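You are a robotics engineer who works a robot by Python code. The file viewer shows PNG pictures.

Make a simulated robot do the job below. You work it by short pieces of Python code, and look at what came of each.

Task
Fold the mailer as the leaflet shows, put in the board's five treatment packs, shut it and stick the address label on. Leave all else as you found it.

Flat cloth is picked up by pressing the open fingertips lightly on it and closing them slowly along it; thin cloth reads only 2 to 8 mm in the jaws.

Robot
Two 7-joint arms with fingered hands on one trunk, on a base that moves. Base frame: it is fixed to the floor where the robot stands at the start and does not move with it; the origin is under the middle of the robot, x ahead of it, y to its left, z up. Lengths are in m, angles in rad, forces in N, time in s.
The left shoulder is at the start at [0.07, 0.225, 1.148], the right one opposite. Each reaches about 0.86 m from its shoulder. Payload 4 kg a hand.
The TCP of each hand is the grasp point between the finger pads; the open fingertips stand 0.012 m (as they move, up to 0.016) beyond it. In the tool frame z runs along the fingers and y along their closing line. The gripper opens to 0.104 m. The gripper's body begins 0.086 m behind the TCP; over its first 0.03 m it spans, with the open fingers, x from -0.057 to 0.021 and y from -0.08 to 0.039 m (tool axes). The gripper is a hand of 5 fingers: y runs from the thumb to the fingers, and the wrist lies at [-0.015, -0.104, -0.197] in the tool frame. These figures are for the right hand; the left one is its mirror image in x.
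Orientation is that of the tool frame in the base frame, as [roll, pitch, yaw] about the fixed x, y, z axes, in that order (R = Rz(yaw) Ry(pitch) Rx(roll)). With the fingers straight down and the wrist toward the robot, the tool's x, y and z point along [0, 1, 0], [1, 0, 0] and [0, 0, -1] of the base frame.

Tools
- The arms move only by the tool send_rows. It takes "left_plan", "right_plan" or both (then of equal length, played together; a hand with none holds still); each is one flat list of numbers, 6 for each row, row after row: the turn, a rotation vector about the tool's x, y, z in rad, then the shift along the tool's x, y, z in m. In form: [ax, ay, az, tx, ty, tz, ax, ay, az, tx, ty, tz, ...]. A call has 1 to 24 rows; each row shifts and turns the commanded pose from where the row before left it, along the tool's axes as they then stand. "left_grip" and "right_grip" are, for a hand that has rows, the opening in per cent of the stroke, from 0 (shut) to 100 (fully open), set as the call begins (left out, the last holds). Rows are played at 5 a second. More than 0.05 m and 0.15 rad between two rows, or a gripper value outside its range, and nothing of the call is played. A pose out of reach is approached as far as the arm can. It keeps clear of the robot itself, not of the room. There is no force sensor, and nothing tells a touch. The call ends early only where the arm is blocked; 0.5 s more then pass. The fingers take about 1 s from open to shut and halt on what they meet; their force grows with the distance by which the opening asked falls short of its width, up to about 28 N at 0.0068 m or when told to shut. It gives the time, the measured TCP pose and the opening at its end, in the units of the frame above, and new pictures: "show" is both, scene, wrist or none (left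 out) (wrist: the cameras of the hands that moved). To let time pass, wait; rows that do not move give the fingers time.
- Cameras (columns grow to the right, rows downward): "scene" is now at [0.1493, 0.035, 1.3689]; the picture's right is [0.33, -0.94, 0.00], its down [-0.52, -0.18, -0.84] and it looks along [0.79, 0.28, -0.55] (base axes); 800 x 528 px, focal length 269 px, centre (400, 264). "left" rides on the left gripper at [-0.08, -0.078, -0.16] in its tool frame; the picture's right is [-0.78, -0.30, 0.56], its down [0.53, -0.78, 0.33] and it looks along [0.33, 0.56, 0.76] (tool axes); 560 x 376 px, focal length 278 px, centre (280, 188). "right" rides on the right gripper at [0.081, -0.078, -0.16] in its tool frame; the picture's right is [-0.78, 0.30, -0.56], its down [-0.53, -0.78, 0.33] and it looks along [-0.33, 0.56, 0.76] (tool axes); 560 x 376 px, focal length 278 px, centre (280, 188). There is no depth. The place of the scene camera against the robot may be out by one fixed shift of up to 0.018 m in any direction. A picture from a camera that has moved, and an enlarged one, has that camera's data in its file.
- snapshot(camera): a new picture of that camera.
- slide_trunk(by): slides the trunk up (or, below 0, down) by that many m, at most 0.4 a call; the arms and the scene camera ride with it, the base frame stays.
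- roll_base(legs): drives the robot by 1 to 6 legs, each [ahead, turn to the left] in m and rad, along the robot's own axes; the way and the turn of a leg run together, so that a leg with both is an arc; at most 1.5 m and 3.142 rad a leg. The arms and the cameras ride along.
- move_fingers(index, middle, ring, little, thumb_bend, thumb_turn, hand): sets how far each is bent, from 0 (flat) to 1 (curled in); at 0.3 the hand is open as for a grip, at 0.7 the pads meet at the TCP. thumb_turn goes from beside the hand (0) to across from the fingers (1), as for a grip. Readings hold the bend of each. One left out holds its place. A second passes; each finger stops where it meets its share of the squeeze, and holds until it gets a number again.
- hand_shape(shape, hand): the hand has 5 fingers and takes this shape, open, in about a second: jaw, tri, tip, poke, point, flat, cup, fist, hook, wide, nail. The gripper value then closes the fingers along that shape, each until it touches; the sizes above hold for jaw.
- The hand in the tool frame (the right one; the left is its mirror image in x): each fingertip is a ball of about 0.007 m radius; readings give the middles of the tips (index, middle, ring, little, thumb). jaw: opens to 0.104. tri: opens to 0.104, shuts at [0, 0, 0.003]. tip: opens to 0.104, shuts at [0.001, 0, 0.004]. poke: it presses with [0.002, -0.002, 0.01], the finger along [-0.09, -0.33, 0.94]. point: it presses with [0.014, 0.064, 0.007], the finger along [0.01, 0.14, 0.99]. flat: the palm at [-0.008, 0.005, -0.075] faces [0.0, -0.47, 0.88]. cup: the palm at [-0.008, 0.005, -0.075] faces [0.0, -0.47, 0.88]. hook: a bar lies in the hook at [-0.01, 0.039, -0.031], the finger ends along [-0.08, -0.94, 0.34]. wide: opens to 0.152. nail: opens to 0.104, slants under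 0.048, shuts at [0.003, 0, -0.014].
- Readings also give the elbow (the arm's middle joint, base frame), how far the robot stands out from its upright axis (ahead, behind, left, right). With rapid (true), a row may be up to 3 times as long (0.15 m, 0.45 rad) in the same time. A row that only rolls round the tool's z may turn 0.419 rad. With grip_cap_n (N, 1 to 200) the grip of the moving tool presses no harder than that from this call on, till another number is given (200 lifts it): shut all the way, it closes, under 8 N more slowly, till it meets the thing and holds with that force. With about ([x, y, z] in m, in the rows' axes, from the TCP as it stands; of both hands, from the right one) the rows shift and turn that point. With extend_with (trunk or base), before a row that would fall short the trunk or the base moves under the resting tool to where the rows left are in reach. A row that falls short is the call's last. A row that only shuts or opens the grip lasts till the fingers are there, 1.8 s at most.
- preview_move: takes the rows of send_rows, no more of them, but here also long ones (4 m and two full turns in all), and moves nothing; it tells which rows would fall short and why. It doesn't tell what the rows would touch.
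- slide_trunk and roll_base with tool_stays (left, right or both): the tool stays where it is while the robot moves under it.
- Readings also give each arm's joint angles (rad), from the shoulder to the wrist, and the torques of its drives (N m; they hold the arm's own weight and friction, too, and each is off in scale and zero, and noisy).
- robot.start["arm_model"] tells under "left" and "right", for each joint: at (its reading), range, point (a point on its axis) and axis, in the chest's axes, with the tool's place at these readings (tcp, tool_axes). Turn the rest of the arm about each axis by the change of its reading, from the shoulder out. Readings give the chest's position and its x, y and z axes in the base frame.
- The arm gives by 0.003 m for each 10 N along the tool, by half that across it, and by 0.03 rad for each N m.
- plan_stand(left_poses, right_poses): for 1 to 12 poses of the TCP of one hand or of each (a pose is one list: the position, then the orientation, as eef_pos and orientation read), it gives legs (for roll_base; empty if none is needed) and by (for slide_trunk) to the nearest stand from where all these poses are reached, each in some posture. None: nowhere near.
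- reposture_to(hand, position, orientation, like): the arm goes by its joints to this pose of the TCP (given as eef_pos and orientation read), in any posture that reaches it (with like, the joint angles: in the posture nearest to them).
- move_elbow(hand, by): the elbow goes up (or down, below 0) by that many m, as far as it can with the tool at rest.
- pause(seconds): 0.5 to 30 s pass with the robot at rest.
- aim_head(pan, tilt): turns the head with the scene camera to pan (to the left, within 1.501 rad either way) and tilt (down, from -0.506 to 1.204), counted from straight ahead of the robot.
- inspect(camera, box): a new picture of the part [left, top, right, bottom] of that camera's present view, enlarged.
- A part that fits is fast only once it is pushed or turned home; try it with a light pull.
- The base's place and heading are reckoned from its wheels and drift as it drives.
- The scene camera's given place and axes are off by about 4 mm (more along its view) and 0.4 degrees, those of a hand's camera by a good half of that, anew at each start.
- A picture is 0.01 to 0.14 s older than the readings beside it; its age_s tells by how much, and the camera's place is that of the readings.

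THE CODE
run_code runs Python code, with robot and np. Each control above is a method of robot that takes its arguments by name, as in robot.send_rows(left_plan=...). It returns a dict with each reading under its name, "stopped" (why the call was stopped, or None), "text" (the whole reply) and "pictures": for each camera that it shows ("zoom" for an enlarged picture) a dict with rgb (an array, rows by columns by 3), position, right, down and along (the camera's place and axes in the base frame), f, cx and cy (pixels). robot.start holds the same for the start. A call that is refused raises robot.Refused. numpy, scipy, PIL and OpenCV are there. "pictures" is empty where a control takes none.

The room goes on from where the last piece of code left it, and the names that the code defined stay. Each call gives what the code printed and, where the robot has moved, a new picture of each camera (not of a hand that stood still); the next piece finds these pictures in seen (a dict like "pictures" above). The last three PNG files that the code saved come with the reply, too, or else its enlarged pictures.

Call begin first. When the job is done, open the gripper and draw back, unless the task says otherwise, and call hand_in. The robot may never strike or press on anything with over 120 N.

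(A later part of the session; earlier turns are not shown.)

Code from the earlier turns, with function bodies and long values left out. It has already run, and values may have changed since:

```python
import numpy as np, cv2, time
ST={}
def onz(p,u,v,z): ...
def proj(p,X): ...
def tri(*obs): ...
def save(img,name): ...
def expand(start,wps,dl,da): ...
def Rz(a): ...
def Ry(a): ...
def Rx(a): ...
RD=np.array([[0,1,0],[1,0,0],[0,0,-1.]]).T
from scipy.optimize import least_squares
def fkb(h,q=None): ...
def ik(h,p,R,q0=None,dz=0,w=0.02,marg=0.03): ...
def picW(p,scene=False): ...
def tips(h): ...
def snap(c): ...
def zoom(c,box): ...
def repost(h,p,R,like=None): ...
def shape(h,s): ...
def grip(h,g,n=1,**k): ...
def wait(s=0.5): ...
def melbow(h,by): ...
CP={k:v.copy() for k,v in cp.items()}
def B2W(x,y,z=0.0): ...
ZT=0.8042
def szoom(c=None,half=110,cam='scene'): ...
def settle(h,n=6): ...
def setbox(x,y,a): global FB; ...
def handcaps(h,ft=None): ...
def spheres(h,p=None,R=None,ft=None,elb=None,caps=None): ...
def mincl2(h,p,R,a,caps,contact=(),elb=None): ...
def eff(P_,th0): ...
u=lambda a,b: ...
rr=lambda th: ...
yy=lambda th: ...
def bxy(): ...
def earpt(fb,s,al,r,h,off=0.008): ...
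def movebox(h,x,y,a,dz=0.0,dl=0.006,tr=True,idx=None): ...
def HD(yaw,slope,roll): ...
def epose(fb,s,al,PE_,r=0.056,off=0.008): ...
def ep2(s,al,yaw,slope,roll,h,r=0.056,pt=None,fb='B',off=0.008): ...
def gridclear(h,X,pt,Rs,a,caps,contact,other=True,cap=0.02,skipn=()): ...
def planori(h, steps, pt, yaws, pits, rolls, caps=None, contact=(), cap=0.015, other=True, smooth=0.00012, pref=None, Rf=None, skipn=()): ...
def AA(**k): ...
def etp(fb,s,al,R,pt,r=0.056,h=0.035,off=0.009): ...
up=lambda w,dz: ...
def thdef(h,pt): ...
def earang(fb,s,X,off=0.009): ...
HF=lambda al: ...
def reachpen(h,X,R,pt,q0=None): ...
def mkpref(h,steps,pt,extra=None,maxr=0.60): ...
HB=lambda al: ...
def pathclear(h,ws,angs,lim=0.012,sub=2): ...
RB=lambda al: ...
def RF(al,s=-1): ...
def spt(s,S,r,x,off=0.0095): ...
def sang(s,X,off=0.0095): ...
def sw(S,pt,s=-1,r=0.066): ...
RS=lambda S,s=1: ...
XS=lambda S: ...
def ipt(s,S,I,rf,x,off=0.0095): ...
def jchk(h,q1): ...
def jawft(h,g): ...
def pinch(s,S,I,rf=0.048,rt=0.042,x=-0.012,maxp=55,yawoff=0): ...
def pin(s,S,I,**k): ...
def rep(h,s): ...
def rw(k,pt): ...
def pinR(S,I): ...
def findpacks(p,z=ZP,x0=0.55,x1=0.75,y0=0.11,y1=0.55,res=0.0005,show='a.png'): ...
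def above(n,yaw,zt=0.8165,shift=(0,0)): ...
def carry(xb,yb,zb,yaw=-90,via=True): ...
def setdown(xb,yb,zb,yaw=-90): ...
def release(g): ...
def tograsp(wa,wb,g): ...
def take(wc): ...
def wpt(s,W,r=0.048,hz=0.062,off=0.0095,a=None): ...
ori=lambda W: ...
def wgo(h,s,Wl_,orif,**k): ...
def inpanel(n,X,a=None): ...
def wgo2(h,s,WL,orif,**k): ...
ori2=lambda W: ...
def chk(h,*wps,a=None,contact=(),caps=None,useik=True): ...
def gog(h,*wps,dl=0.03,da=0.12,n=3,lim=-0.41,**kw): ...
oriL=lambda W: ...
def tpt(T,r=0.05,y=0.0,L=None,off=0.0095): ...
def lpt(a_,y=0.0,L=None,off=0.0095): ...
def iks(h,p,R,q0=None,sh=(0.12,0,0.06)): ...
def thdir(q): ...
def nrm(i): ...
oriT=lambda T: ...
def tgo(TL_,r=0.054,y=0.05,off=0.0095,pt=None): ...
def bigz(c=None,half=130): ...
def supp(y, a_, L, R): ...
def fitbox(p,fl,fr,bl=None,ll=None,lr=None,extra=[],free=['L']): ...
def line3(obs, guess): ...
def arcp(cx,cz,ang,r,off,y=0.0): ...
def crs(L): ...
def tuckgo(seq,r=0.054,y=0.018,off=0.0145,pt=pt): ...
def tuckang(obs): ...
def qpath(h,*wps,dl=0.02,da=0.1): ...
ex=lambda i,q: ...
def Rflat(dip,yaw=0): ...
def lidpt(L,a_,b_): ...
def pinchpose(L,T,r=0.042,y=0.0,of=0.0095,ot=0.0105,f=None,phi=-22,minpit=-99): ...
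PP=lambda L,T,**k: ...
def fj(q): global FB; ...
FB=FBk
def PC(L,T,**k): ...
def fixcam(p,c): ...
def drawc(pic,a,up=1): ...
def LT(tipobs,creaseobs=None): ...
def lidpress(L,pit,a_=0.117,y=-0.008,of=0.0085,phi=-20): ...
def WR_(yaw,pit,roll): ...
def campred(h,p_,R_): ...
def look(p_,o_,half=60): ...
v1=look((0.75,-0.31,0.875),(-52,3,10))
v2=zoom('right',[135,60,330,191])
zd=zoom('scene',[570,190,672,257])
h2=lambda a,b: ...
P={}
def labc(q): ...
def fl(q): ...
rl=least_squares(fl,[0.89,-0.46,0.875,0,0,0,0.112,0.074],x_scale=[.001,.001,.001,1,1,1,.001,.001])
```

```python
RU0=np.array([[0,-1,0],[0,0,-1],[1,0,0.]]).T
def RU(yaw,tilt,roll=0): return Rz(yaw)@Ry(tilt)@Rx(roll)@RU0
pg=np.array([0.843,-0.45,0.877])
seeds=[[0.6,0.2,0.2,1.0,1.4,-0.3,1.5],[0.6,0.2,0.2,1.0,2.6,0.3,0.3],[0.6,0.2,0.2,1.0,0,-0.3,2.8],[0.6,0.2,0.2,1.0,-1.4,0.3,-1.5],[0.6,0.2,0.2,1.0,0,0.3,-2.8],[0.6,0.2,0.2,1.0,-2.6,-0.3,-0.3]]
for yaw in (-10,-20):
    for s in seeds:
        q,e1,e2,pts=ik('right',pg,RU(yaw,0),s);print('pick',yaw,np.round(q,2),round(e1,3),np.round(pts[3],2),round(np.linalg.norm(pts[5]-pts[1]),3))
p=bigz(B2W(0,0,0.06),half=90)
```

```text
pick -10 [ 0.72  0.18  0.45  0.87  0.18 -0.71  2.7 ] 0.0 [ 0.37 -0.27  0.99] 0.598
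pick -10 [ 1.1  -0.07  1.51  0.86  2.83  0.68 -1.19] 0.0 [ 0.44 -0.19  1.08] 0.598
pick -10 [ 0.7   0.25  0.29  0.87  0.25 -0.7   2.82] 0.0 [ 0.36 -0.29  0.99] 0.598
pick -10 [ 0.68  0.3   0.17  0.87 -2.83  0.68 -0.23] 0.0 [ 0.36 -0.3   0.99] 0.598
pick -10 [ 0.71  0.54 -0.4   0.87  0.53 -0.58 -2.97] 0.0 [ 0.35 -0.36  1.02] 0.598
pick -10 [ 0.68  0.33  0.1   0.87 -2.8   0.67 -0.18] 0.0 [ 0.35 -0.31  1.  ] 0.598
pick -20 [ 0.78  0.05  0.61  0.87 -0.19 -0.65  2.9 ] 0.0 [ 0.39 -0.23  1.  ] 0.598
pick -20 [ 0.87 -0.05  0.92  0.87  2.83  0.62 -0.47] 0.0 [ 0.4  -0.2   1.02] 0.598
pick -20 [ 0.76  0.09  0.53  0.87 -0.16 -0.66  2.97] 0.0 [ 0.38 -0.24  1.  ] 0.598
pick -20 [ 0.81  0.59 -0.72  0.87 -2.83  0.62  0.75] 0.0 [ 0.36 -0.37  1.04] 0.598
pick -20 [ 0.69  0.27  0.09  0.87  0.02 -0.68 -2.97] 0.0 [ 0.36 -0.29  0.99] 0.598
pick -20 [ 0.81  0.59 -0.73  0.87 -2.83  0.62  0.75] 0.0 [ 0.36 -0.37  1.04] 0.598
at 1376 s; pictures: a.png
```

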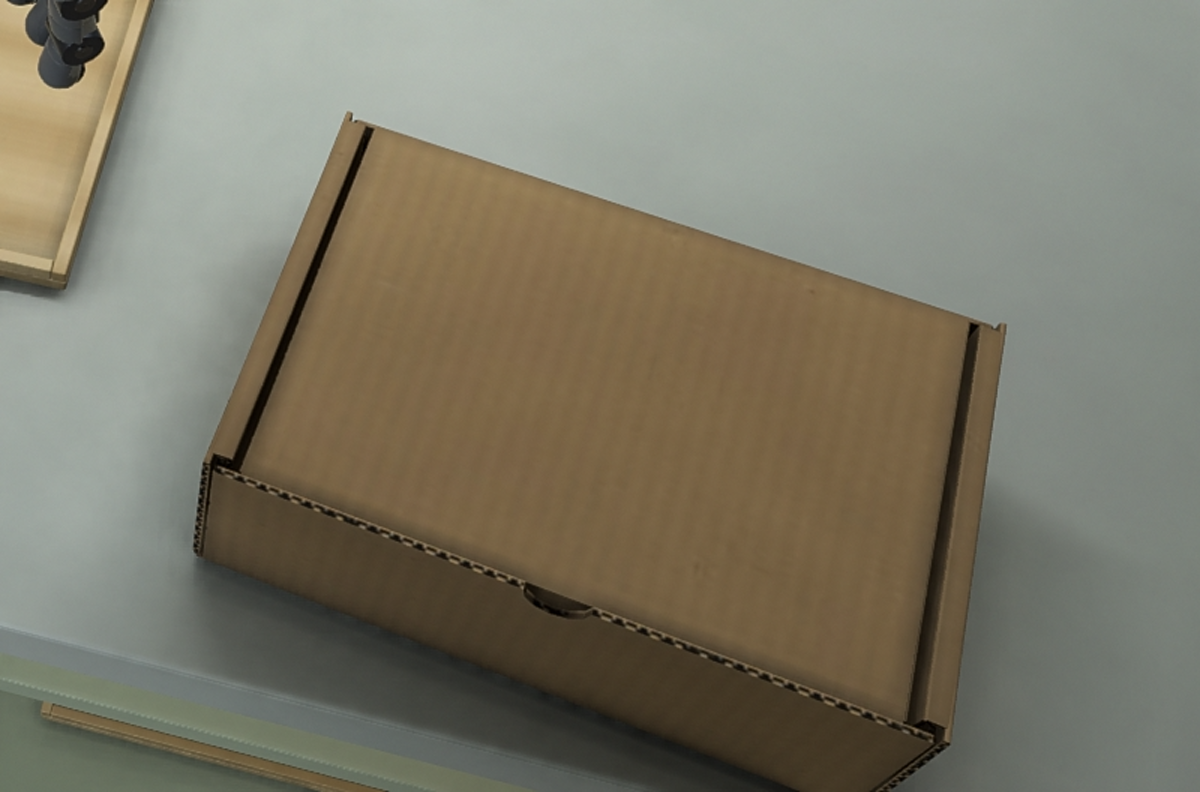

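```python
def fitclosed(p,pts):
    global FB
    M=np.array([[0.0765,0.118,0.0785],[0.0765,-0.118,0.0785],[-0.0765,0.118,0.0785],[-0.0765,-0.118,0.0785],[-0.0765,0.118,-0.002]])
    def f(q):
        X=M[:len(pts)]*[q[3],q[4],1]@Rz(q[2]).T+[q[0],q[1],ZT];return ((proj(p,X)-np.array(pts))/p['f']*650).ravel()
    r_=least_squares(f,[*bxy(),1,1],x_scale=[.001,.001,.3,.01,.01]);print(np.round(r_.x,4),np.round(f(r_.x),1));setbox(*r_.x[:3])
fitclosed(p,[u(347,114),u(1006,325),u(204,462),u(951,743),u(194,555)])
def place(yawoff,th,lift=0):
    # label frame: x along label; TCP 0.103 from far edge, 6 mm left of the centre line
    Rl_=FB[1]@Ry(th);far=B2W(0.056,-0.020,0.0785+lift)
    return far+Rl_@np.array([-0.103,0.006,0]),Rl_@Rz(yawoff)@RU0
for yo in (-20,-12):
    q=ik('right',pg,RU(yo,0),[0.7,0.5,-0.3,0.9,0.3,-0.6,-2.8])[0];print('pick',yo,np.round(q,2),np.round(fkb('right',q)[2][3],2))
    w0=(pg,RU(yo,0));ws=[(pg+[-0.03,0,0.04],RU(yo,0)),(np.array([0.66,-0.27,0.96]),RU(yo,12)),place(yo,26,0.03),place(yo,26)]
    for i,w_ in enumerate(expand(w0,ws,0.02,0.1)):
        q,e1,e2,pts=ik('right',*w_,q)
        if i%5==0: print('  ',np.round(q,2),round(e1,3),np.round(pts[3],2),np.round(pts[5],2))
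    print('  end',np.round(q,2),round(e1,3),np.round(pts[3],2),np.round(pts[5],2))
```

```text
[ 0.5233 -0.0762 -8.0964  0.9982  1.0012] [ 0.1 -0.4  0.1  0.4  0.4 -0.2 -0.1 -0.4 -0.5  0.7]
pick -20 [ 0.71  0.44 -0.29  0.87  0.16 -0.66 -2.69] [ 0.36 -0.34  1.01]
   [ 0.67  0.47 -0.28  0.98  0.17 -0.73 -2.68] 0.0 [ 0.34 -0.34  1.  ] [ 0.65 -0.37  0.99]
   [ 0.5   0.52 -0.25  1.42  0.16 -1.04 -2.58] 0.0 [ 0.3  -0.36  0.98] [ 0.6  -0.33  1.04]
   [ 0.4   0.5  -0.27  1.75  0.12 -1.35 -2.49] 0.0 [ 0.28 -0.35  0.96] [ 0.55 -0.26  1.07]
   [ 0.36  0.43 -0.34  2.    0.07 -1.64 -2.42] 0.0 [ 0.27 -0.33  0.95] [ 0.5 -0.2  1.1]
   [ 0.36  0.3  -0.51  2.15 -0.09 -1.95 -2.32] 0.0 [ 0.27 -0.29  0.93] [ 0.46 -0.12  1.12]
   [ 0.1  -0.27 -0.46  2.2  -0.75 -1.98 -2.74] 0.0 [ 0.19 -0.1   0.91] [ 0.41 -0.04  1.13]
   [-0.05 -0.36 -0.58  2.14 -0.9  -1.94 -2.65] 0.0 [ 0.14 -0.07  0.92] [0.38 0.01 1.1 ]
  end [-0.05 -0.36 -0.58  2.14 -0.9  -1.94 -2.65] 0.0 [ 0.14 -0.07  0.92] [0.38 0.01 1.1 ]
pick -12 [ 0.7   0.51 -0.34  0.87  0.44 -0.6  -2.93] [ 0.35 -0.35  1.02]
   [ 0.66  0.54 -0.33  0.98  0.42 -0.66 -2.89] 0.0 [ 0.33 -0.36  1.01] [ 0.64 -0.39  0.99]
   [ 0.48  0.61 -0.28  1.43  0.35 -0.96 -2.72] 0.0 [ 0.29 -0.39  0.99] [ 0.59 -0.35  1.04]
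   [ 0.38  0.6  -0.29  1.77  0.28 -1.25 -2.57] 0.0 [ 0.26 -0.38  0.98] [ 0.54 -0.29  1.07]
   [ 0.35  0.54 -0.35  2.03  0.23 -1.55 -2.46] 0.0 [ 0.26 -0.36  0.96] [ 0.5  -0.22  1.1 ]
   [ 0.35  0.41 -0.51  2.2   0.08 -1.87 -2.33] 0.0 [ 0.26 -0.32  0.94] [ 0.45 -0.14  1.12]
   [ 0.99  0.58 -1.35  2.28  0.59 -1.98 -1.43] 0.0 [ 0.39 -0.36  1.07] [ 0.4  -0.06  1.13]
   [ 1.18  0.42 -1.66  2.23  0.76 -1.92 -1.08] 0.0 [ 0.43 -0.32  1.11] [ 0.37 -0.01  1.1 ]
  end [ 1.18  0.42 -1.66  2.23  0.76 -1.92 -1.08] 0.0 [ 0.43 -0.32  1.11] [ 0.37 -0.01  1.1 ]
at 1376 s; pictures: none, as the robot has not moved
```

```python
import inspect as _i
import glob,re
src={}
for fn in sorted(glob.glob('h*.py'),key=lambda s:int(re.sub(r'\D','',s) or 0)):
    t=open(fn).read()
    for m in re.finditer(r'^def (\w+)\(.*?(?=^\S|\Z)',t,flags=re.S|re.M):
        pass
    # split by top-level defs
    parts=re.split(r'(?m)^(?=def )',t)
    for p_ in parts:
        m=re.match(r'def (\w+)',p_)
        if m: src[m.group(1)]=p_
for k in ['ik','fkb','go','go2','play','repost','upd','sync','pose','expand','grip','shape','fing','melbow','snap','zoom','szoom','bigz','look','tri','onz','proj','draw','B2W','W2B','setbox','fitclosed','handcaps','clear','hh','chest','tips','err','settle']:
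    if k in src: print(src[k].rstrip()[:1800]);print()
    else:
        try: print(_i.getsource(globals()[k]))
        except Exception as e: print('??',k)
print(RU0,RD)
```

```text
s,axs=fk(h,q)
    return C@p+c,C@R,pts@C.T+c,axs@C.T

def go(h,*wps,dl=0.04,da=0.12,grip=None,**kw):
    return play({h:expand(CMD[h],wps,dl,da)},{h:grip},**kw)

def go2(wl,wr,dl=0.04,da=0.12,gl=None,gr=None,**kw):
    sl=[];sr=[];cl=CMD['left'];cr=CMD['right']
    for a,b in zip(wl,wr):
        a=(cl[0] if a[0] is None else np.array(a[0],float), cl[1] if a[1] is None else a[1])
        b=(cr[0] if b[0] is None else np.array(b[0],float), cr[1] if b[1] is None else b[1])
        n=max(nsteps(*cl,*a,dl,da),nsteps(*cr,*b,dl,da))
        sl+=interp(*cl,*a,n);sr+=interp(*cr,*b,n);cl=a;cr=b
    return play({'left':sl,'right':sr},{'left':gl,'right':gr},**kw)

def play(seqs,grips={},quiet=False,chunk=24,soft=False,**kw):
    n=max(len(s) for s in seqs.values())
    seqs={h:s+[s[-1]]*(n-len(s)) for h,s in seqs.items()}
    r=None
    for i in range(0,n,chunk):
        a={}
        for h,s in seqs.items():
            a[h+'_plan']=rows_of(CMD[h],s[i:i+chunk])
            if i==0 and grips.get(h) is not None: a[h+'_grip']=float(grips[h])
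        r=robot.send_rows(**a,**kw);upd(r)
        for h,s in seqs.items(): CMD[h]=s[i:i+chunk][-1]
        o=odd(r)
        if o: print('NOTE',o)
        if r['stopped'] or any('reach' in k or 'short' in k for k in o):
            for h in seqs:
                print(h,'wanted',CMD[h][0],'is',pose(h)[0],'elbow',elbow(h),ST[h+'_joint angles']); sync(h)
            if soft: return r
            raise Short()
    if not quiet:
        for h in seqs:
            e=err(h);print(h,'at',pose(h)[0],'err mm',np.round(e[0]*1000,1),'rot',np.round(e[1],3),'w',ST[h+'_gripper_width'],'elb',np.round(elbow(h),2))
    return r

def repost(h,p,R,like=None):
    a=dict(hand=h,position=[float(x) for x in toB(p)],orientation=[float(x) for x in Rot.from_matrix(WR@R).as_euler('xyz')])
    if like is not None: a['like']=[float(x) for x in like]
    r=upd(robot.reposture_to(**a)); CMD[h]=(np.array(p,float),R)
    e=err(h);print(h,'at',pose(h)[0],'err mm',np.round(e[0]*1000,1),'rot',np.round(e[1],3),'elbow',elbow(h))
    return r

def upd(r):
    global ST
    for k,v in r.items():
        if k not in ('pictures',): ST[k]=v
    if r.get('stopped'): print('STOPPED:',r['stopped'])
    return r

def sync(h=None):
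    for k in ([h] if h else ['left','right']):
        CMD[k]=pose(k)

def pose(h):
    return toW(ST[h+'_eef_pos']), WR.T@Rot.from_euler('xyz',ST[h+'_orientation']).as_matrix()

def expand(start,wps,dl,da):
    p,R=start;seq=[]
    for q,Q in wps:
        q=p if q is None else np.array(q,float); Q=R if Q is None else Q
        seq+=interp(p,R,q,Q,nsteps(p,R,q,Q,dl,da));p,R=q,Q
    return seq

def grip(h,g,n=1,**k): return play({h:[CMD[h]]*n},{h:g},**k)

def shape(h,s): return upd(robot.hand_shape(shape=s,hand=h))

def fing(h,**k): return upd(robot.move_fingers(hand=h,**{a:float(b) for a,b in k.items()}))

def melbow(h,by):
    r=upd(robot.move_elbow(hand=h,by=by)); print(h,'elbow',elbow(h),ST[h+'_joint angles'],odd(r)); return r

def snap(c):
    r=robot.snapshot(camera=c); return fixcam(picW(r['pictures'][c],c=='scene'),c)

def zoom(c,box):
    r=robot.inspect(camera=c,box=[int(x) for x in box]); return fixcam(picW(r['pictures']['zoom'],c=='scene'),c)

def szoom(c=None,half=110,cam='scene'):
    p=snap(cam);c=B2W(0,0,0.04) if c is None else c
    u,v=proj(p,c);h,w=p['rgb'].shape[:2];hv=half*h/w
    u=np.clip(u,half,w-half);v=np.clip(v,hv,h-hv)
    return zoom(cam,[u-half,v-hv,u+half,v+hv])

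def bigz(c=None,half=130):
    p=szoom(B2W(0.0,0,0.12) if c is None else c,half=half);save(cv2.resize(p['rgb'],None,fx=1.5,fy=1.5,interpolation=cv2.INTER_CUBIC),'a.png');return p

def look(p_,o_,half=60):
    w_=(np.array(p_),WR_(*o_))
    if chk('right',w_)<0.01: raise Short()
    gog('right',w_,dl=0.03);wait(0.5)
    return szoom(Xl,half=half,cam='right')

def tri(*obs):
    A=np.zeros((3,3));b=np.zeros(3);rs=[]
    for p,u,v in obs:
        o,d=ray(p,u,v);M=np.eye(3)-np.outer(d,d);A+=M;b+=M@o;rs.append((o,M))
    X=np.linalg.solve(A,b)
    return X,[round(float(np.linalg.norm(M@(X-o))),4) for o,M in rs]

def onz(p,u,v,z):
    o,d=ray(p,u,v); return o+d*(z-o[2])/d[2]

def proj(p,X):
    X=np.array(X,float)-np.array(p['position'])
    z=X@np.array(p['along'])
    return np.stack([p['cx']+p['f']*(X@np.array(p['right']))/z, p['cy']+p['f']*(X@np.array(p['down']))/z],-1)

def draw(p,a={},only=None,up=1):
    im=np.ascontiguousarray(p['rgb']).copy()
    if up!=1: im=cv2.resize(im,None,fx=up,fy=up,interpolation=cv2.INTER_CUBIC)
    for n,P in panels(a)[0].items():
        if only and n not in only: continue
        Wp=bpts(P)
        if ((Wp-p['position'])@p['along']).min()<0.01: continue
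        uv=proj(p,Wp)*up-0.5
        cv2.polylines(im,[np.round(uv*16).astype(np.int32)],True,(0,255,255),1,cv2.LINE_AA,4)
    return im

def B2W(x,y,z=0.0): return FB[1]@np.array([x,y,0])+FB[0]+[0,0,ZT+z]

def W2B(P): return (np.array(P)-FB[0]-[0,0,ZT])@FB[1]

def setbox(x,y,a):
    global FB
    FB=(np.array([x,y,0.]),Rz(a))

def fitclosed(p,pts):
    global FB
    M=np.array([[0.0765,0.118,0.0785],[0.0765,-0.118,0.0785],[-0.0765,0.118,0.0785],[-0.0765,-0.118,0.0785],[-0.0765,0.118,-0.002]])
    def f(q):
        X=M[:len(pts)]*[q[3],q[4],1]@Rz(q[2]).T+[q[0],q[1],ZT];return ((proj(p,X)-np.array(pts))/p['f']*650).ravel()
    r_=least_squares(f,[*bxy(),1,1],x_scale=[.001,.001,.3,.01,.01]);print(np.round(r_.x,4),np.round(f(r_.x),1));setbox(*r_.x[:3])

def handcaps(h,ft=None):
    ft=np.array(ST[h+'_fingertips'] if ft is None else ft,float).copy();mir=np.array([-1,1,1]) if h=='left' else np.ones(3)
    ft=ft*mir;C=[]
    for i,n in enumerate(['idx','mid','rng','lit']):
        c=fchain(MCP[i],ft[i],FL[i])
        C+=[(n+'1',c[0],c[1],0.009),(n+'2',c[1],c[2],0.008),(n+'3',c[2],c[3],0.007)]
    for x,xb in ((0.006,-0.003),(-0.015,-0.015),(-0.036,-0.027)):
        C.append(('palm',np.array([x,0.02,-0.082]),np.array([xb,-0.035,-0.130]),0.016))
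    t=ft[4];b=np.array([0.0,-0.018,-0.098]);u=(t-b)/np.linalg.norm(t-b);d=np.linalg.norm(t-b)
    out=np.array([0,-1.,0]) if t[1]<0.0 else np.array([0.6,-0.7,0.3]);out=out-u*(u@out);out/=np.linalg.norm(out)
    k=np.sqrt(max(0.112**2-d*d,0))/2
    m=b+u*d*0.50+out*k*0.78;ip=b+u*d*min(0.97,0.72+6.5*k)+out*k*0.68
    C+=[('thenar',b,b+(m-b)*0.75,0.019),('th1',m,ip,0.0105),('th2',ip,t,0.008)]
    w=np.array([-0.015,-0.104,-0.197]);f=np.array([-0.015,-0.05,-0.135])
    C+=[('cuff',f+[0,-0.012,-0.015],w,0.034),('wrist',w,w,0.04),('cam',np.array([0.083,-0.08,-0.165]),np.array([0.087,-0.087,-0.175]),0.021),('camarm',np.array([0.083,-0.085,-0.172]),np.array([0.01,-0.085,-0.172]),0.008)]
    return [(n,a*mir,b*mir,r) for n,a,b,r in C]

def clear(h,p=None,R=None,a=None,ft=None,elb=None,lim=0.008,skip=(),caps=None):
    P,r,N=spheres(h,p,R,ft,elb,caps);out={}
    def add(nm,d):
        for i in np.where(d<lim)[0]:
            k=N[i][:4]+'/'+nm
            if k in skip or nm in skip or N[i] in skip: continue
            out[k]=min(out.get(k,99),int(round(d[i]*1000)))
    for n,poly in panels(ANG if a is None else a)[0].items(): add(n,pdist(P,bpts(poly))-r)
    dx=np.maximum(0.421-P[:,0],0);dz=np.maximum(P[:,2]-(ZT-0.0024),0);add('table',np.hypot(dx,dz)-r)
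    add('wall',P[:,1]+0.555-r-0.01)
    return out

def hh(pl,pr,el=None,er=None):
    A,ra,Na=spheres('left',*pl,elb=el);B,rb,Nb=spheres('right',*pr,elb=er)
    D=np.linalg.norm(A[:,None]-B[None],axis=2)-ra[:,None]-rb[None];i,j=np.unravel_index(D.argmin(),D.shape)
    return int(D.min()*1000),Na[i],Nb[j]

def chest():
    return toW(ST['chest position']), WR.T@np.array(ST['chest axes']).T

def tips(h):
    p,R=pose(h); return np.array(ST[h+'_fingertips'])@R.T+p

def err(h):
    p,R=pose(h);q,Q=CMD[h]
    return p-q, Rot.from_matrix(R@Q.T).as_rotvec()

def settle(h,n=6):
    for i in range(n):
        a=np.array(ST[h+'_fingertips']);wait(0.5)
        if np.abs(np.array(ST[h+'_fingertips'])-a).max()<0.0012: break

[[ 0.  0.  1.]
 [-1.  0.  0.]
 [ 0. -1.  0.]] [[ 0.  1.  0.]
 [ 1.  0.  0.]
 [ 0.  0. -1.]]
at 1376 s; pictures: none, as the robot has not moved
```

```python
print(src['ik'][:2500] if 'ik' in src else '')
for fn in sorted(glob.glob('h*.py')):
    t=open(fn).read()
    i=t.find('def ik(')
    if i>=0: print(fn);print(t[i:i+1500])
print(robot.start['arm_model']['right'])
p=snap('scene');save(cv2.resize(p['rgb'],None,fx=1.6,fy=1.6,interpolation=cv2.INTER_CUBIC),'a.png')
p2=szoom(np.array([0.87,-0.456,0.877]),half=60);save(p2['rgb'],'b.png')
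p3=snap('right');save(cv2.resize(p3['rgb'],None,fx=1.6,fy=1.6,interpolation=cv2.INTER_CUBIC),'c.png')
```

```text
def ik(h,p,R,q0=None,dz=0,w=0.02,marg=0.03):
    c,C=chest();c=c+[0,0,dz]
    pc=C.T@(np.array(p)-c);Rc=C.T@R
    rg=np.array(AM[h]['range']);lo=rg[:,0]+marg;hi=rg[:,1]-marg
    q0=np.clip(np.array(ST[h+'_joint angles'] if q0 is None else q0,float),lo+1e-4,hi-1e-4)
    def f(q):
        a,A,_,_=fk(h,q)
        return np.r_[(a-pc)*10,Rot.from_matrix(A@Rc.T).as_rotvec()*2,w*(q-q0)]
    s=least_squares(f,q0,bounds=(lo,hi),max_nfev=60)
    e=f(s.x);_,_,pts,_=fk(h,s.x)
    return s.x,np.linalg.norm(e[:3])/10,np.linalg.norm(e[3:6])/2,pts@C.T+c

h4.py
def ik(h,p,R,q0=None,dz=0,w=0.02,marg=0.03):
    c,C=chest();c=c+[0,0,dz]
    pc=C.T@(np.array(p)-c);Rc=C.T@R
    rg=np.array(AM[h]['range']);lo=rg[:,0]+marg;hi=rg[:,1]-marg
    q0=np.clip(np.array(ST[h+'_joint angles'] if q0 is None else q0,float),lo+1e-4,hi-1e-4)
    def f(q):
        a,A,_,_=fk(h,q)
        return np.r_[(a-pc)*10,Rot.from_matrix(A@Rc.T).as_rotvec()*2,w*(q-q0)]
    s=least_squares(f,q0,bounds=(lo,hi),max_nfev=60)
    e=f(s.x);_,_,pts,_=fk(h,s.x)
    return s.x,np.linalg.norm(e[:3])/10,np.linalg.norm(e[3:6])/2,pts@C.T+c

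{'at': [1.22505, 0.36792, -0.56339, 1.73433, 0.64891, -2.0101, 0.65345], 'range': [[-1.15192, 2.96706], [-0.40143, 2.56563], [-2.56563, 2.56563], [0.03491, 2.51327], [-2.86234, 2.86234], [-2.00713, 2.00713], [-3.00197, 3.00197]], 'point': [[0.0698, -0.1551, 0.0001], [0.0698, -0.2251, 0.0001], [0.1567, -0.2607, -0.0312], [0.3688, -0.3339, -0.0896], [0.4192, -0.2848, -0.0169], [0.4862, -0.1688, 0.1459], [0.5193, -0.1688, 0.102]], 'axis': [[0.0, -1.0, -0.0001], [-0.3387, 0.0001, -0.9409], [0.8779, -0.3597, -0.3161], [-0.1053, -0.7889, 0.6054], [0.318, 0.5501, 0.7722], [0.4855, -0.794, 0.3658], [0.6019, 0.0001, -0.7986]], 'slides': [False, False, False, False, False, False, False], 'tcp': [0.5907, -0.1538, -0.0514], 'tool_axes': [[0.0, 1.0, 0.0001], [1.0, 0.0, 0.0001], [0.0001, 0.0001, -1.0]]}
at 1376 s; pictures: a.png, b.png, c.png
```

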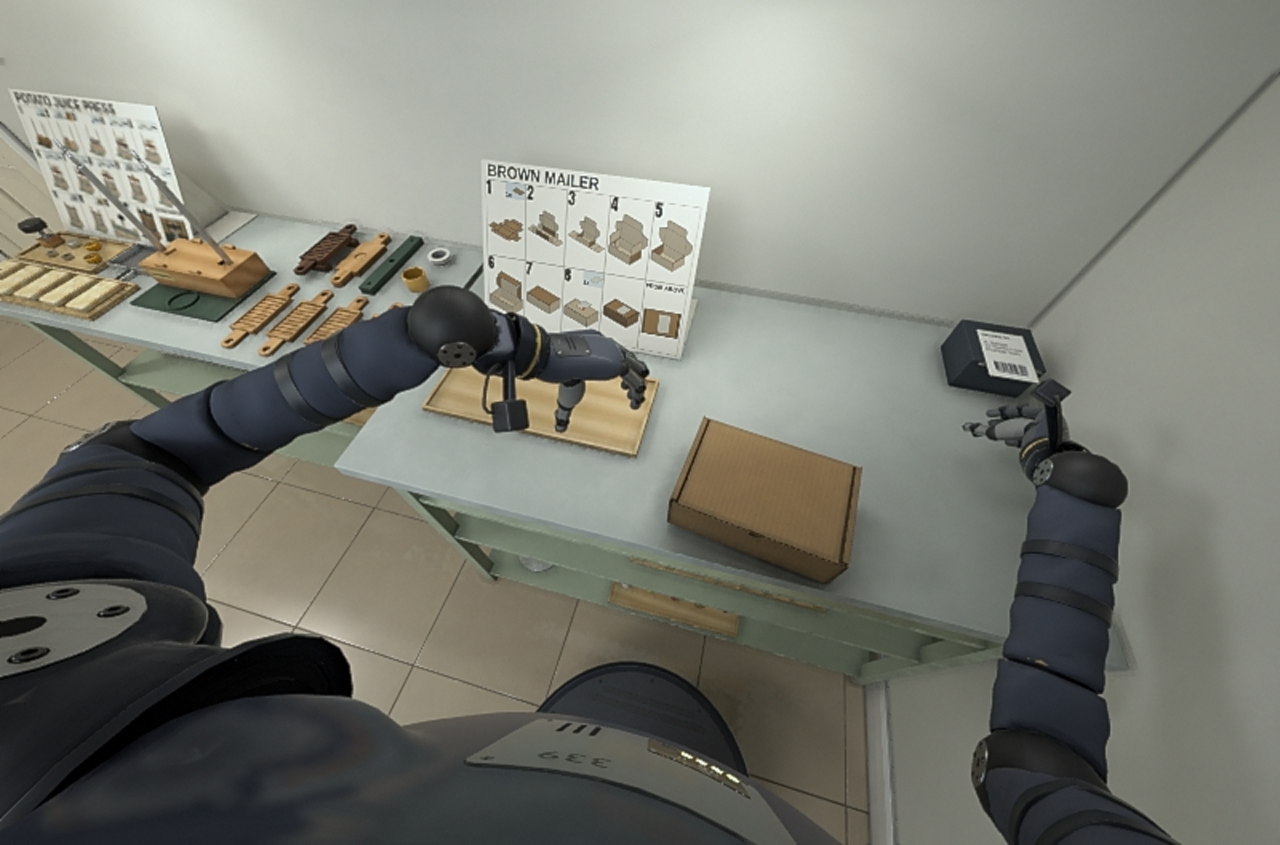

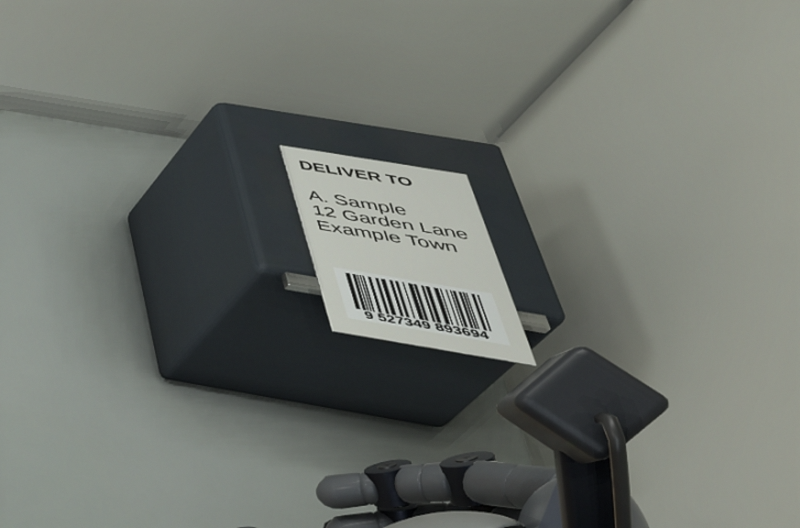

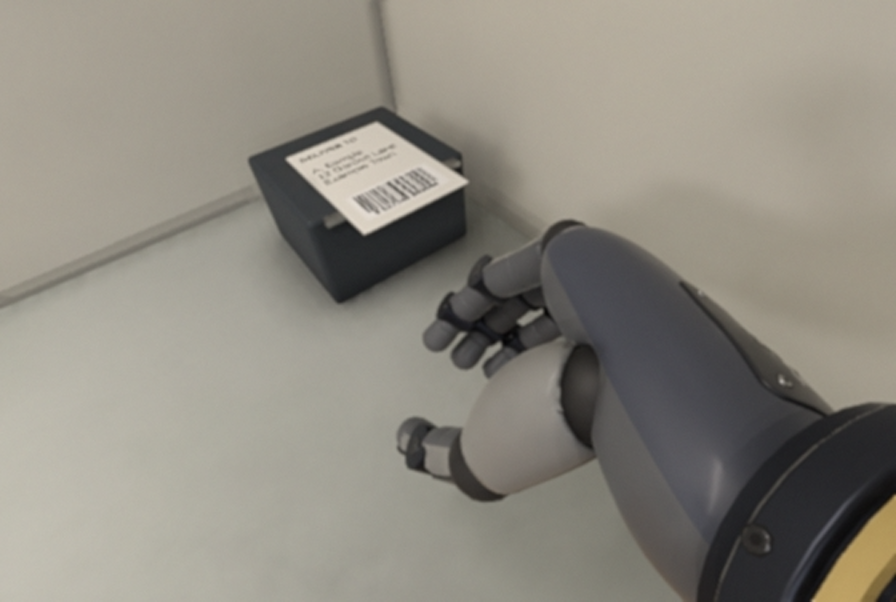

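```python
qp=np.array([0.71,0.44,-0.29,0.87,0.16,-0.66,-2.69])
for yo in (-20,-10,0):
    q,e1,e2,pts=ik('right',pg,RU(yo,0),qp);print('pick',yo,np.round(q,2),round(e1,4),round(e2,3),'elb',np.round(pts[3],2))
    for sh in [(0.15,0,0),(0.25,0,0),(0.33,0,0),(0.25,0,-0.08),(0.25,0,0.08),(0.25,-0.1,0)]:
        P_,R_=place(yo,26)
        q2,e1,e2,pts=iks('right',P_,R_,q,np.array(sh));print('   ',sh,np.round(q2,2),round(e1,4),round(e2,3),'elb',np.round(pts[3],2))
print(place(-15,26)[0])
p=zoom('scene',[340,160,440,226]);save(cv2.resize(p['rgb'],None,fx=1.5,fy=1.5,interpolation=cv2.INTER_CUBIC),'a.png')
```

```text
pick -20 [ 0.71  0.44 -0.29  0.87  0.16 -0.66 -2.69] 0.0 0.0 elb [ 0.36 -0.33  1.01]
    (0.15, 0, 0) [ 0.89  0.24 -1.11  1.67  0.38 -1.98 -1.73] 0.0001 0.0 elb [ 0.25 -0.26  1.03]
    (0.25, 0, 0) [ 0.78 -0.12 -0.55  1.23 -0.2  -1.78 -2.27] 0.0 0.0 elb [ 0.13 -0.15  1.  ]
    (0.33, 0, 0) [ 1.06 -0.2  -0.51  0.66 -0.13 -1.5  -2.26] 0.0 0.0 elb [ 0.1  -0.12  1.08]
    (0.25, 0, -0.08) [ 0.7  -0.13 -0.55  1.08 -0.23 -1.58 -2.21] 0.0 0.0 elb [ 0.12 -0.15  1.07]
    (0.25, 0, 0.08) [ 0.9  -0.13 -0.53  1.3  -0.15 -1.95 -2.32] 0.0 0.0 elb [ 0.16 -0.15  0.95]
    (0.25, -0.1, 0) [ 0.71  0.09 -0.47  1.4  -0.09 -1.78 -2.39] 0.0 0.0 elb [ 0.12 -0.12  0.99]
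pick -10 [ 0.71  0.54 -0.4   0.87  0.53 -0.58 -2.97] 0.0 0.0 elb [ 0.35 -0.36  1.02]
    (0.15, 0, 0) [ 0.56  0.09 -0.68  1.79 -0.02 -1.95 -2.25] 0.0 0.0 elb [ 0.18 -0.22  0.95]
    (0.25, 0, 0) [ 0.78  0.04 -0.66  1.37  0.07 -1.74 -2.28] 0.0 0.0 elb [ 0.14 -0.2   1.  ]
    (0.33, 0, 0) [ 1.   -0.05 -0.66  0.9   0.13 -1.5  -2.34] 0.0 0.0 elb [ 0.1  -0.17  1.06]
    (0.25, 0, -0.08) [ 0.68  0.02 -0.67  1.24  0.01 -1.54 -2.26] 0.0 0.0 elb [ 0.11 -0.19  1.06]
    (0.25, 0, 0.08) [ 0.92  0.04 -0.66  1.44  0.16 -1.91 -2.29] 0.0 0.0 elb [ 0.17 -0.2   0.96]
    (0.25, -0.1, 0) [ 0.73  0.26 -0.59  1.51  0.2  -1.71 -2.38] 0.0 0.0 elb [ 0.12 -0.17  1.  ]
pick 0 [ 1.12  0.79 -1.59  0.81  1.42 -0.19 -2.97] 0.001 0.009 elb [ 0.37 -0.42  1.12]
    (0.15, 0, 0) [ 1.32  0.53 -1.64  1.88  0.83 -1.44 -1.56] 0.0 0.0 elb [ 0.28 -0.35  1.15]
    (0.25, 0, 0) [ 1.42  0.41 -1.71  1.48  0.97 -1.23 -1.78] 0.0 0.0 elb [ 0.2  -0.31  1.17]
    (0.33, 0, 0) [ 1.46  0.23 -1.77  1.04  1.15 -1.08 -2.02] 0.0 0.0 elb [ 0.14 -0.26  1.18]
    (0.25, 0, -0.08) [ 1.24  0.36 -1.69  1.35  0.83 -1.14 -1.78] 0.0 0.0 elb [ 0.19 -0.3   1.2 ]
    (0.25, 0, 0.08) [ 1.6   0.42 -1.72  1.54  1.14 -1.3  -1.79] 0.0 0.0 elb [ 0.2  -0.32  1.15]
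    (0.25, -0.1, 0) [ 1.39  0.65 -1.67  1.57  0.98 -1.17 -1.92] 0.0 0.0 elb [ 0.16 -0.28  1.18]
[ 0.4851 -0.0849  0.9279]
at 1376 s; pictures: a.png
```

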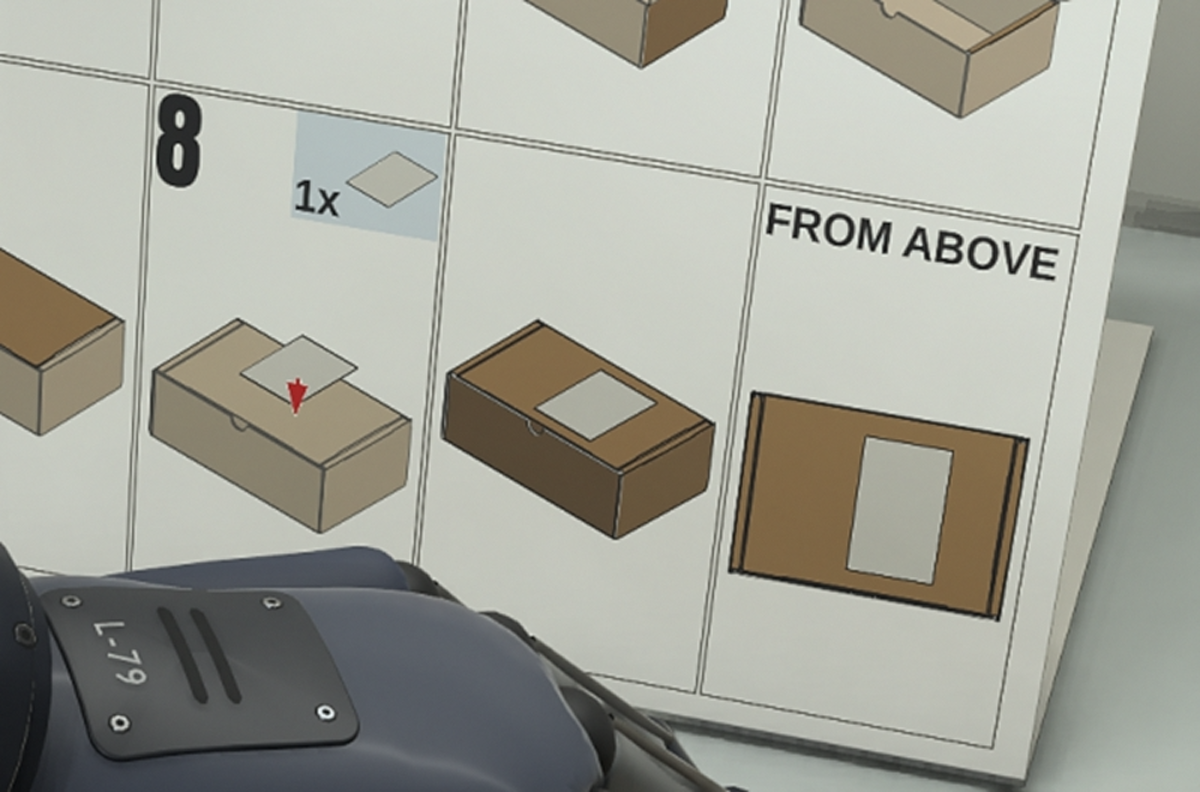

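```python
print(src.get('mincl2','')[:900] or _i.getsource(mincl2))
w1=(np.array([0.70,-0.32,1.0]),WR_(-40,5,42))
print(chk('right',w1))
P1=np.array([0.72,-0.36,0.99]);R1=RU(-20,0)
q1,e1,e2,pts=ik('right',P1,R1,qp);print(np.round(q1,2),e1,e2,pts[3])
```

```text
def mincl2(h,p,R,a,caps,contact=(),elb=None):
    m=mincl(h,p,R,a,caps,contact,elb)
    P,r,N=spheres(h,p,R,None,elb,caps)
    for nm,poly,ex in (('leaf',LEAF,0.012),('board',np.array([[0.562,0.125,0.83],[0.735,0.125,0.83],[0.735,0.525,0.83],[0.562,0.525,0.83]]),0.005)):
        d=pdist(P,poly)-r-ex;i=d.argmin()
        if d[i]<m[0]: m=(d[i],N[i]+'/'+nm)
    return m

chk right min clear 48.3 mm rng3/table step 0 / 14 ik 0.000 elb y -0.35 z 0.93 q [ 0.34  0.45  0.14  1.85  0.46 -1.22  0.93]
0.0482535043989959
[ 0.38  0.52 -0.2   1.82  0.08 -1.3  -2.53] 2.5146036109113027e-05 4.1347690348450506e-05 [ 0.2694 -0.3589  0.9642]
at 1376 s; pictures: none, as the robot has not moved
```

```python
gog('right',w1)
q1,e1,e2,pts=ik('right',P1,R1,[0.35,0.45,-0.1,1.8,0.1,-1.3,-2.55]);print(np.round(q1,2),e1,e2,pts[3])
jchk('right',q1)
```

```text
right at [ 0.6993 -0.3211  0.9999] err mm [-0.7 -1.1 -0.1] elb [ 0.26 -0.35  0.95] [0.342, 0.464, 0.131, 1.848, 0.468, -1.216, 0.934]
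[ 0.37  0.46 -0.15  1.82  0.06 -1.3  -2.59] 5.622330069967449e-07 6.720005247976187e-06 [ 0.2693 -0.344   0.9563]
joint path clear (np.float64(0.1310143243335995), 'mid1/table') tcp range [ 0.6836 -0.3804  0.9564] [ 0.72   -0.32    1.0018]
at 1378 s; pictures: scene, right
```

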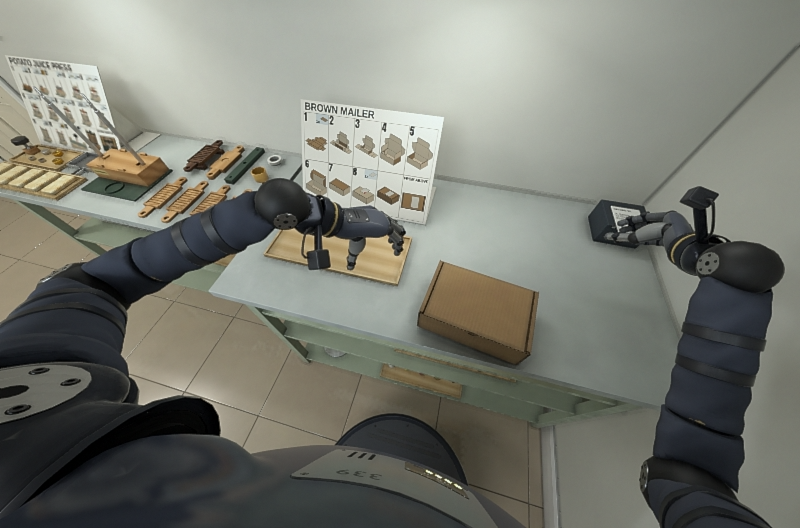

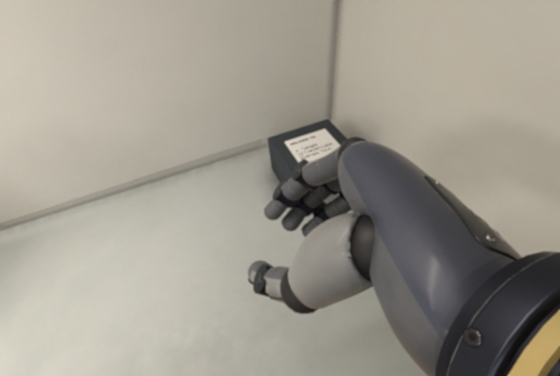

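```python
def jminy(h,q1):
    q0=np.array(ST[h+'_joint angles']);caps=handcaps(h);out=[]
    for t in np.linspace(0,1,11):
        p,R,pts,_=fkb(h,q0+(np.array(q1)-q0)*t);P,r,N=spheres(h,p,R,None,pts[3],caps);d=P[:,1]-r;i=d.argmin();out.append((round(float(d[i]),3),N[i]))
    return out
print(jminy('right',q1))
P1=np.array([0.72,-0.32,0.99]);q1,e1,e2,pts=ik('right',P1,R1,[0.35,0.40,-0.1,1.8,0.1,-1.3,-2.55]);print(np.round(q1,2),e1,e2,pts[3])
print(jminy('right',q1))
```

```text
[(-0.411, 'fore'), (-0.411, 'fore'), (-0.41, 'fore'), (-0.41, 'fore'), (-0.409, 'fore'), (-0.409, 'fore'), (-0.408, 'fore'), (-0.409, 'th1'), (-0.407, 'fore'), (-0.406, 'fore'), (-0.406, 'fore')]
[ 0.38  0.38 -0.2   1.84 -0.04 -1.35 -2.56] 2.3817289608352626e-06 2.578634356357812e-05 [ 0.2777 -0.3182  0.9478]
[(-0.411, 'fore'), (-0.408, 'fore'), (-0.405, 'fore'), (-0.402, 'fore'), (-0.399, 'fore'), (-0.396, 'fore'), (-0.393, 'fore'), (-0.39, 'fore'), (-0.386, 'fore'), (-0.383, 'fore'), (-0.38, 'fore')]
at 1378 s; pictures: none, as the robot has not moved
```

```python
repost('right',P1,R1,like=q1)
print(ST['right_joint angles'])
shape('right','tri');grip('right',30,n=3);settle('right');print(np.round(ST['right_fingertips'],4),ST['right_gripper_width'])
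```

```text
right at [ 0.7205 -0.3206  0.9894] err mm [ 0.5 -0.6 -0.6] rot [-0.001  0.001  0.001] elbow [ 0.2912 -0.4096  1.0167]
[0.553, 0.721, -0.595, 1.841, 0.15, -1.33, -2.161]
right at [ 0.7207 -0.3204  0.9895] err mm [ 0.7 -0.4 -0.5] rot [ 0.002 -0.001 -0.001] w 0.0297 elb [ 0.29 -0.41  1.02]
[[ 0.0087  0.022   0.0038]
 [-0.009   0.0237  0.0041]
 [-0.0244 -0.0069 -0.0553]
 [-0.0377 -0.0081 -0.0623]
 [ 0.0002 -0.0231  0.0035]] 0.0294
at 1386 s; pictures: scene, right
```

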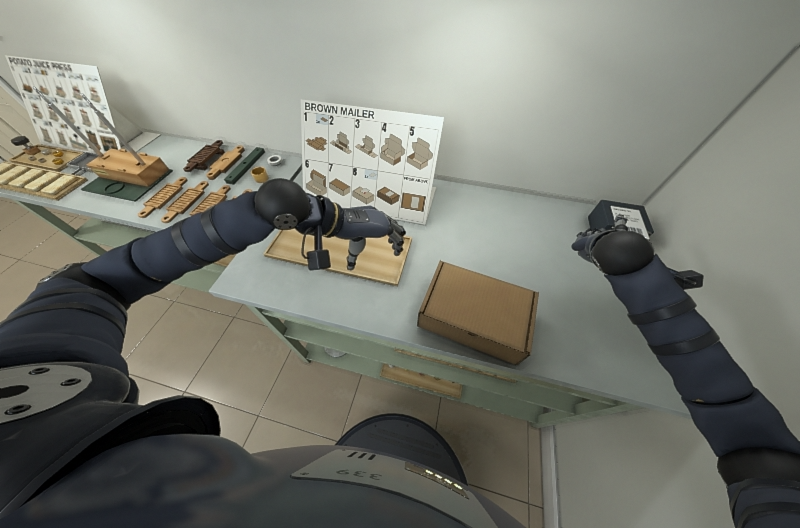

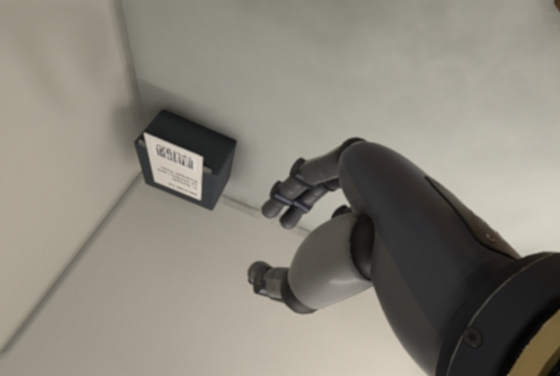

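```python
melbow('right',-0.06)
grip('right',20,n=3)
w=(np.array([0.775,-0.425,0.905]),RU(-20,0))
c_=chk('right',w)
if c_>0.01:
    gog('right',w,dl=0.02);wait(0.5)
LC=np.array([[0.834,-0.419,0.877],[0.834,-0.495,0.877],[0.946,-0.495,0.877],[0.946,-0.419,0.877]])
def labview(half=110,c=None,name='a.png',L=None):
    L=LC if L is None else L
    p=szoom(L.mean(0)+[-0.03,0,0] if c is None else c,half=half,cam='right')
    im=cv2.resize(p['rgb'],None,fx=2,fy=2,interpolation=cv2.INTER_CUBIC)
    for u_ in proj(p,L)*2: cv2.circle(im,tuple(int(round(x)) for x in u_),4,(255,0,0),1)
    for u_ in proj(p,tips('right')[[0,1,4]])*2: cv2.circle(im,tuple(int(round(x)) for x in u_),4,(0,255,0),1)
    save(im,name);return p
pa=labview(130);print(proj(pa,LC)*2,pa['rgb'].shape)
```

```text
right elbow [ 0.2802 -0.3442  0.9613] [0.414, 0.473, -0.286, 1.841, 0.016, -1.354, -2.457] {}
right at [ 0.7207 -0.3204  0.9896] err mm [ 0.7 -0.4 -0.4] rot [ 0.003 -0.002 -0.   ] w 0.0201 elb [ 0.28 -0.34  0.96]
chk right min clear 51.0 mm mid1/table step 12 / 13 ik 0.000 elb y -0.37 z 0.96 q [ 0.45  0.54 -0.25  1.37  0.14 -0.91 -2.56]
right at [ 0.7747 -0.4251  0.9051] err mm [-0.3 -0.1  0.1] elb [ 0.28 -0.37  0.98] [0.456, 0.539, -0.244, 1.372, 0.138, -0.908, -2.562]
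[[741.4514 400.2179]
 [414.1306 265.2728]
 [401.1155 435.0135]
 [642.0874 532.304 ]] (376, 560, 3)
at 1392 s; pictures: scene, right, a.png
```

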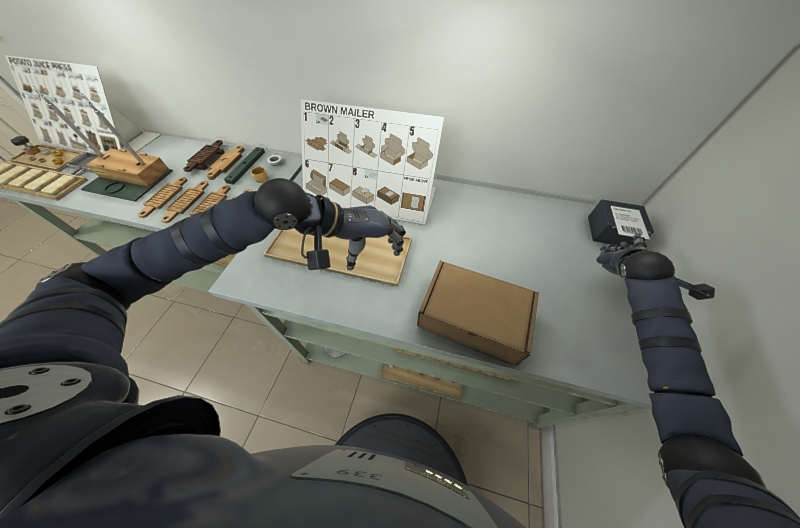

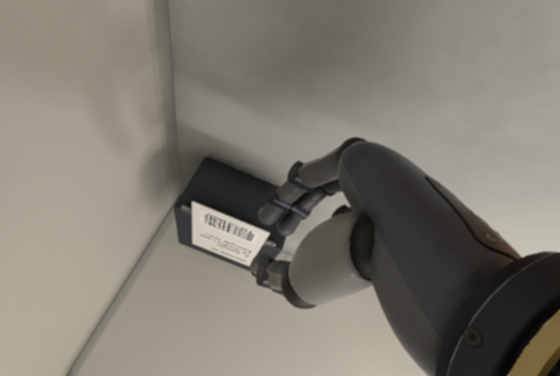

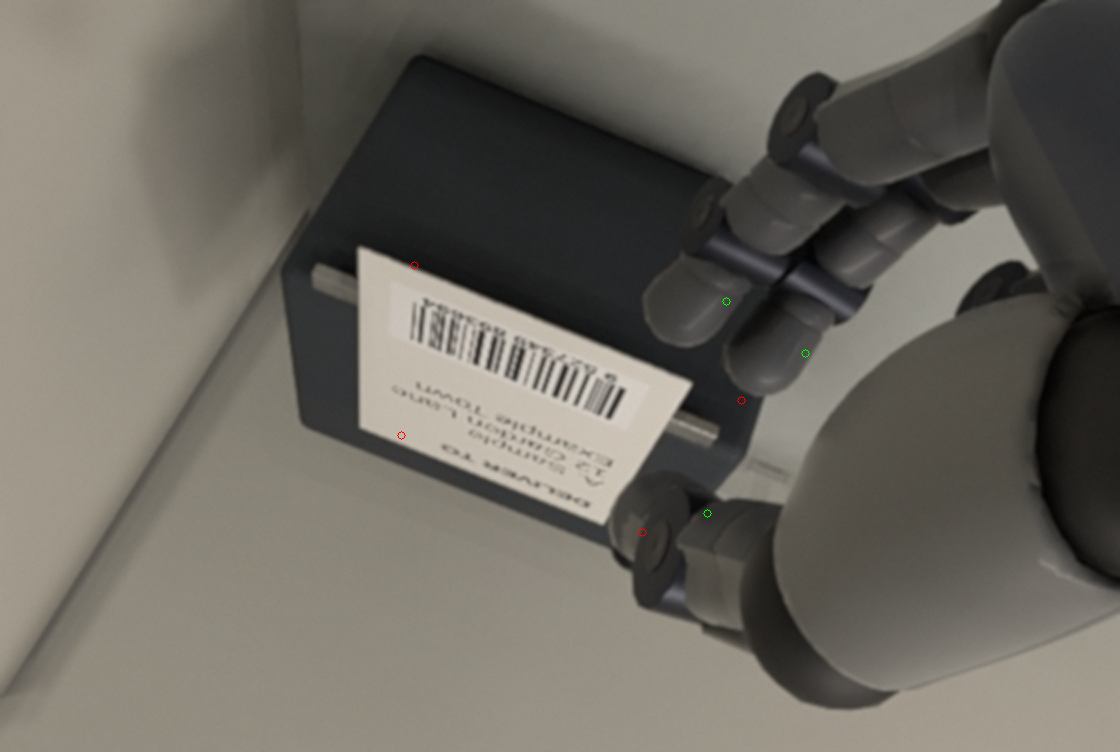

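```python
print(CP)
print(src.get('corr'),src.get('picW'))
r=robot.snapshot(camera='right');raw=picW(r['pictures']['right'],False);cor=fixcam(dict(raw),'right')
T=tips('right')[[0,1,4]]
print('raw',proj(raw,T),proj(raw,LC));print('cor',proj(cor,T),proj(cor,LC))
im=cv2.resize(raw['rgb'][120:330,150:420],None,fx=4,fy=4,interpolation=cv2.INTER_CUBIC)
for pp,col in ((raw,(0,0,255)),(cor,(0,255,0))):
    for u_ in (proj(pp,np.r_[T,LC])-[150,120])*4: cv2.circle(im,tuple(int(round(x)) for x in u_),5,col,1)
save(im,'a.png')
print({k:pa[k] for k in ('f','cx','cy','position','along')},{k:cor[k] for k in ('f','cx','cy','position','along')})
```

```text
{'left': array([-0.0037,  0.0029, -0.0006,  0.0018,  0.0038, -0.0008]), 'right': array([ 0.0011,  0.0005, -0.0008, -0.0044, -0.0004, -0.0028]), 'scene': array([-0.005 , -0.0025, -0.0034,  0.0022, -0.0002, -0.0036])}
None def picW(p,scene=False):
    q=dict(p);q['position']=toW(p['position'])
    for k in ('right','down','along'): q[k]=WR.T@np.array(p[k])
    q['raw']=q['position'].copy(); q['scene']=scene
    return q

raw [[271.524  213.5217]
 [290.3286 225.8038]
 [266.6399 263.6617]] [[276.5925 236.9163]
 [199.5082 205.2448]
 [198.0433 245.1137]
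 [254.604  267.8744]]
cor [[277.5602 214.04  ]
 [295.9247 226.1711]
 [273.2856 263.4743]] [[281.2219 237.1472]
 [205.0593 205.7475]
 [202.0309 245.2436]
 [258.1014 267.8816]]
{'f': 596.3, 'cx': 368.1, 'cy': 94.5, 'position': array([ 0.5969, -0.4519,  0.9854]), 'along': array([ 0.8299,  0.0543, -0.5553])} {'f': 277.5, 'cx': 280.0, 'cy': 188.0, 'position': array([ 0.5969, -0.4519,  0.9854]), 'along': array([ 0.8299,  0.0543, -0.5553])}
at 1392 s; pictures: a.png
```

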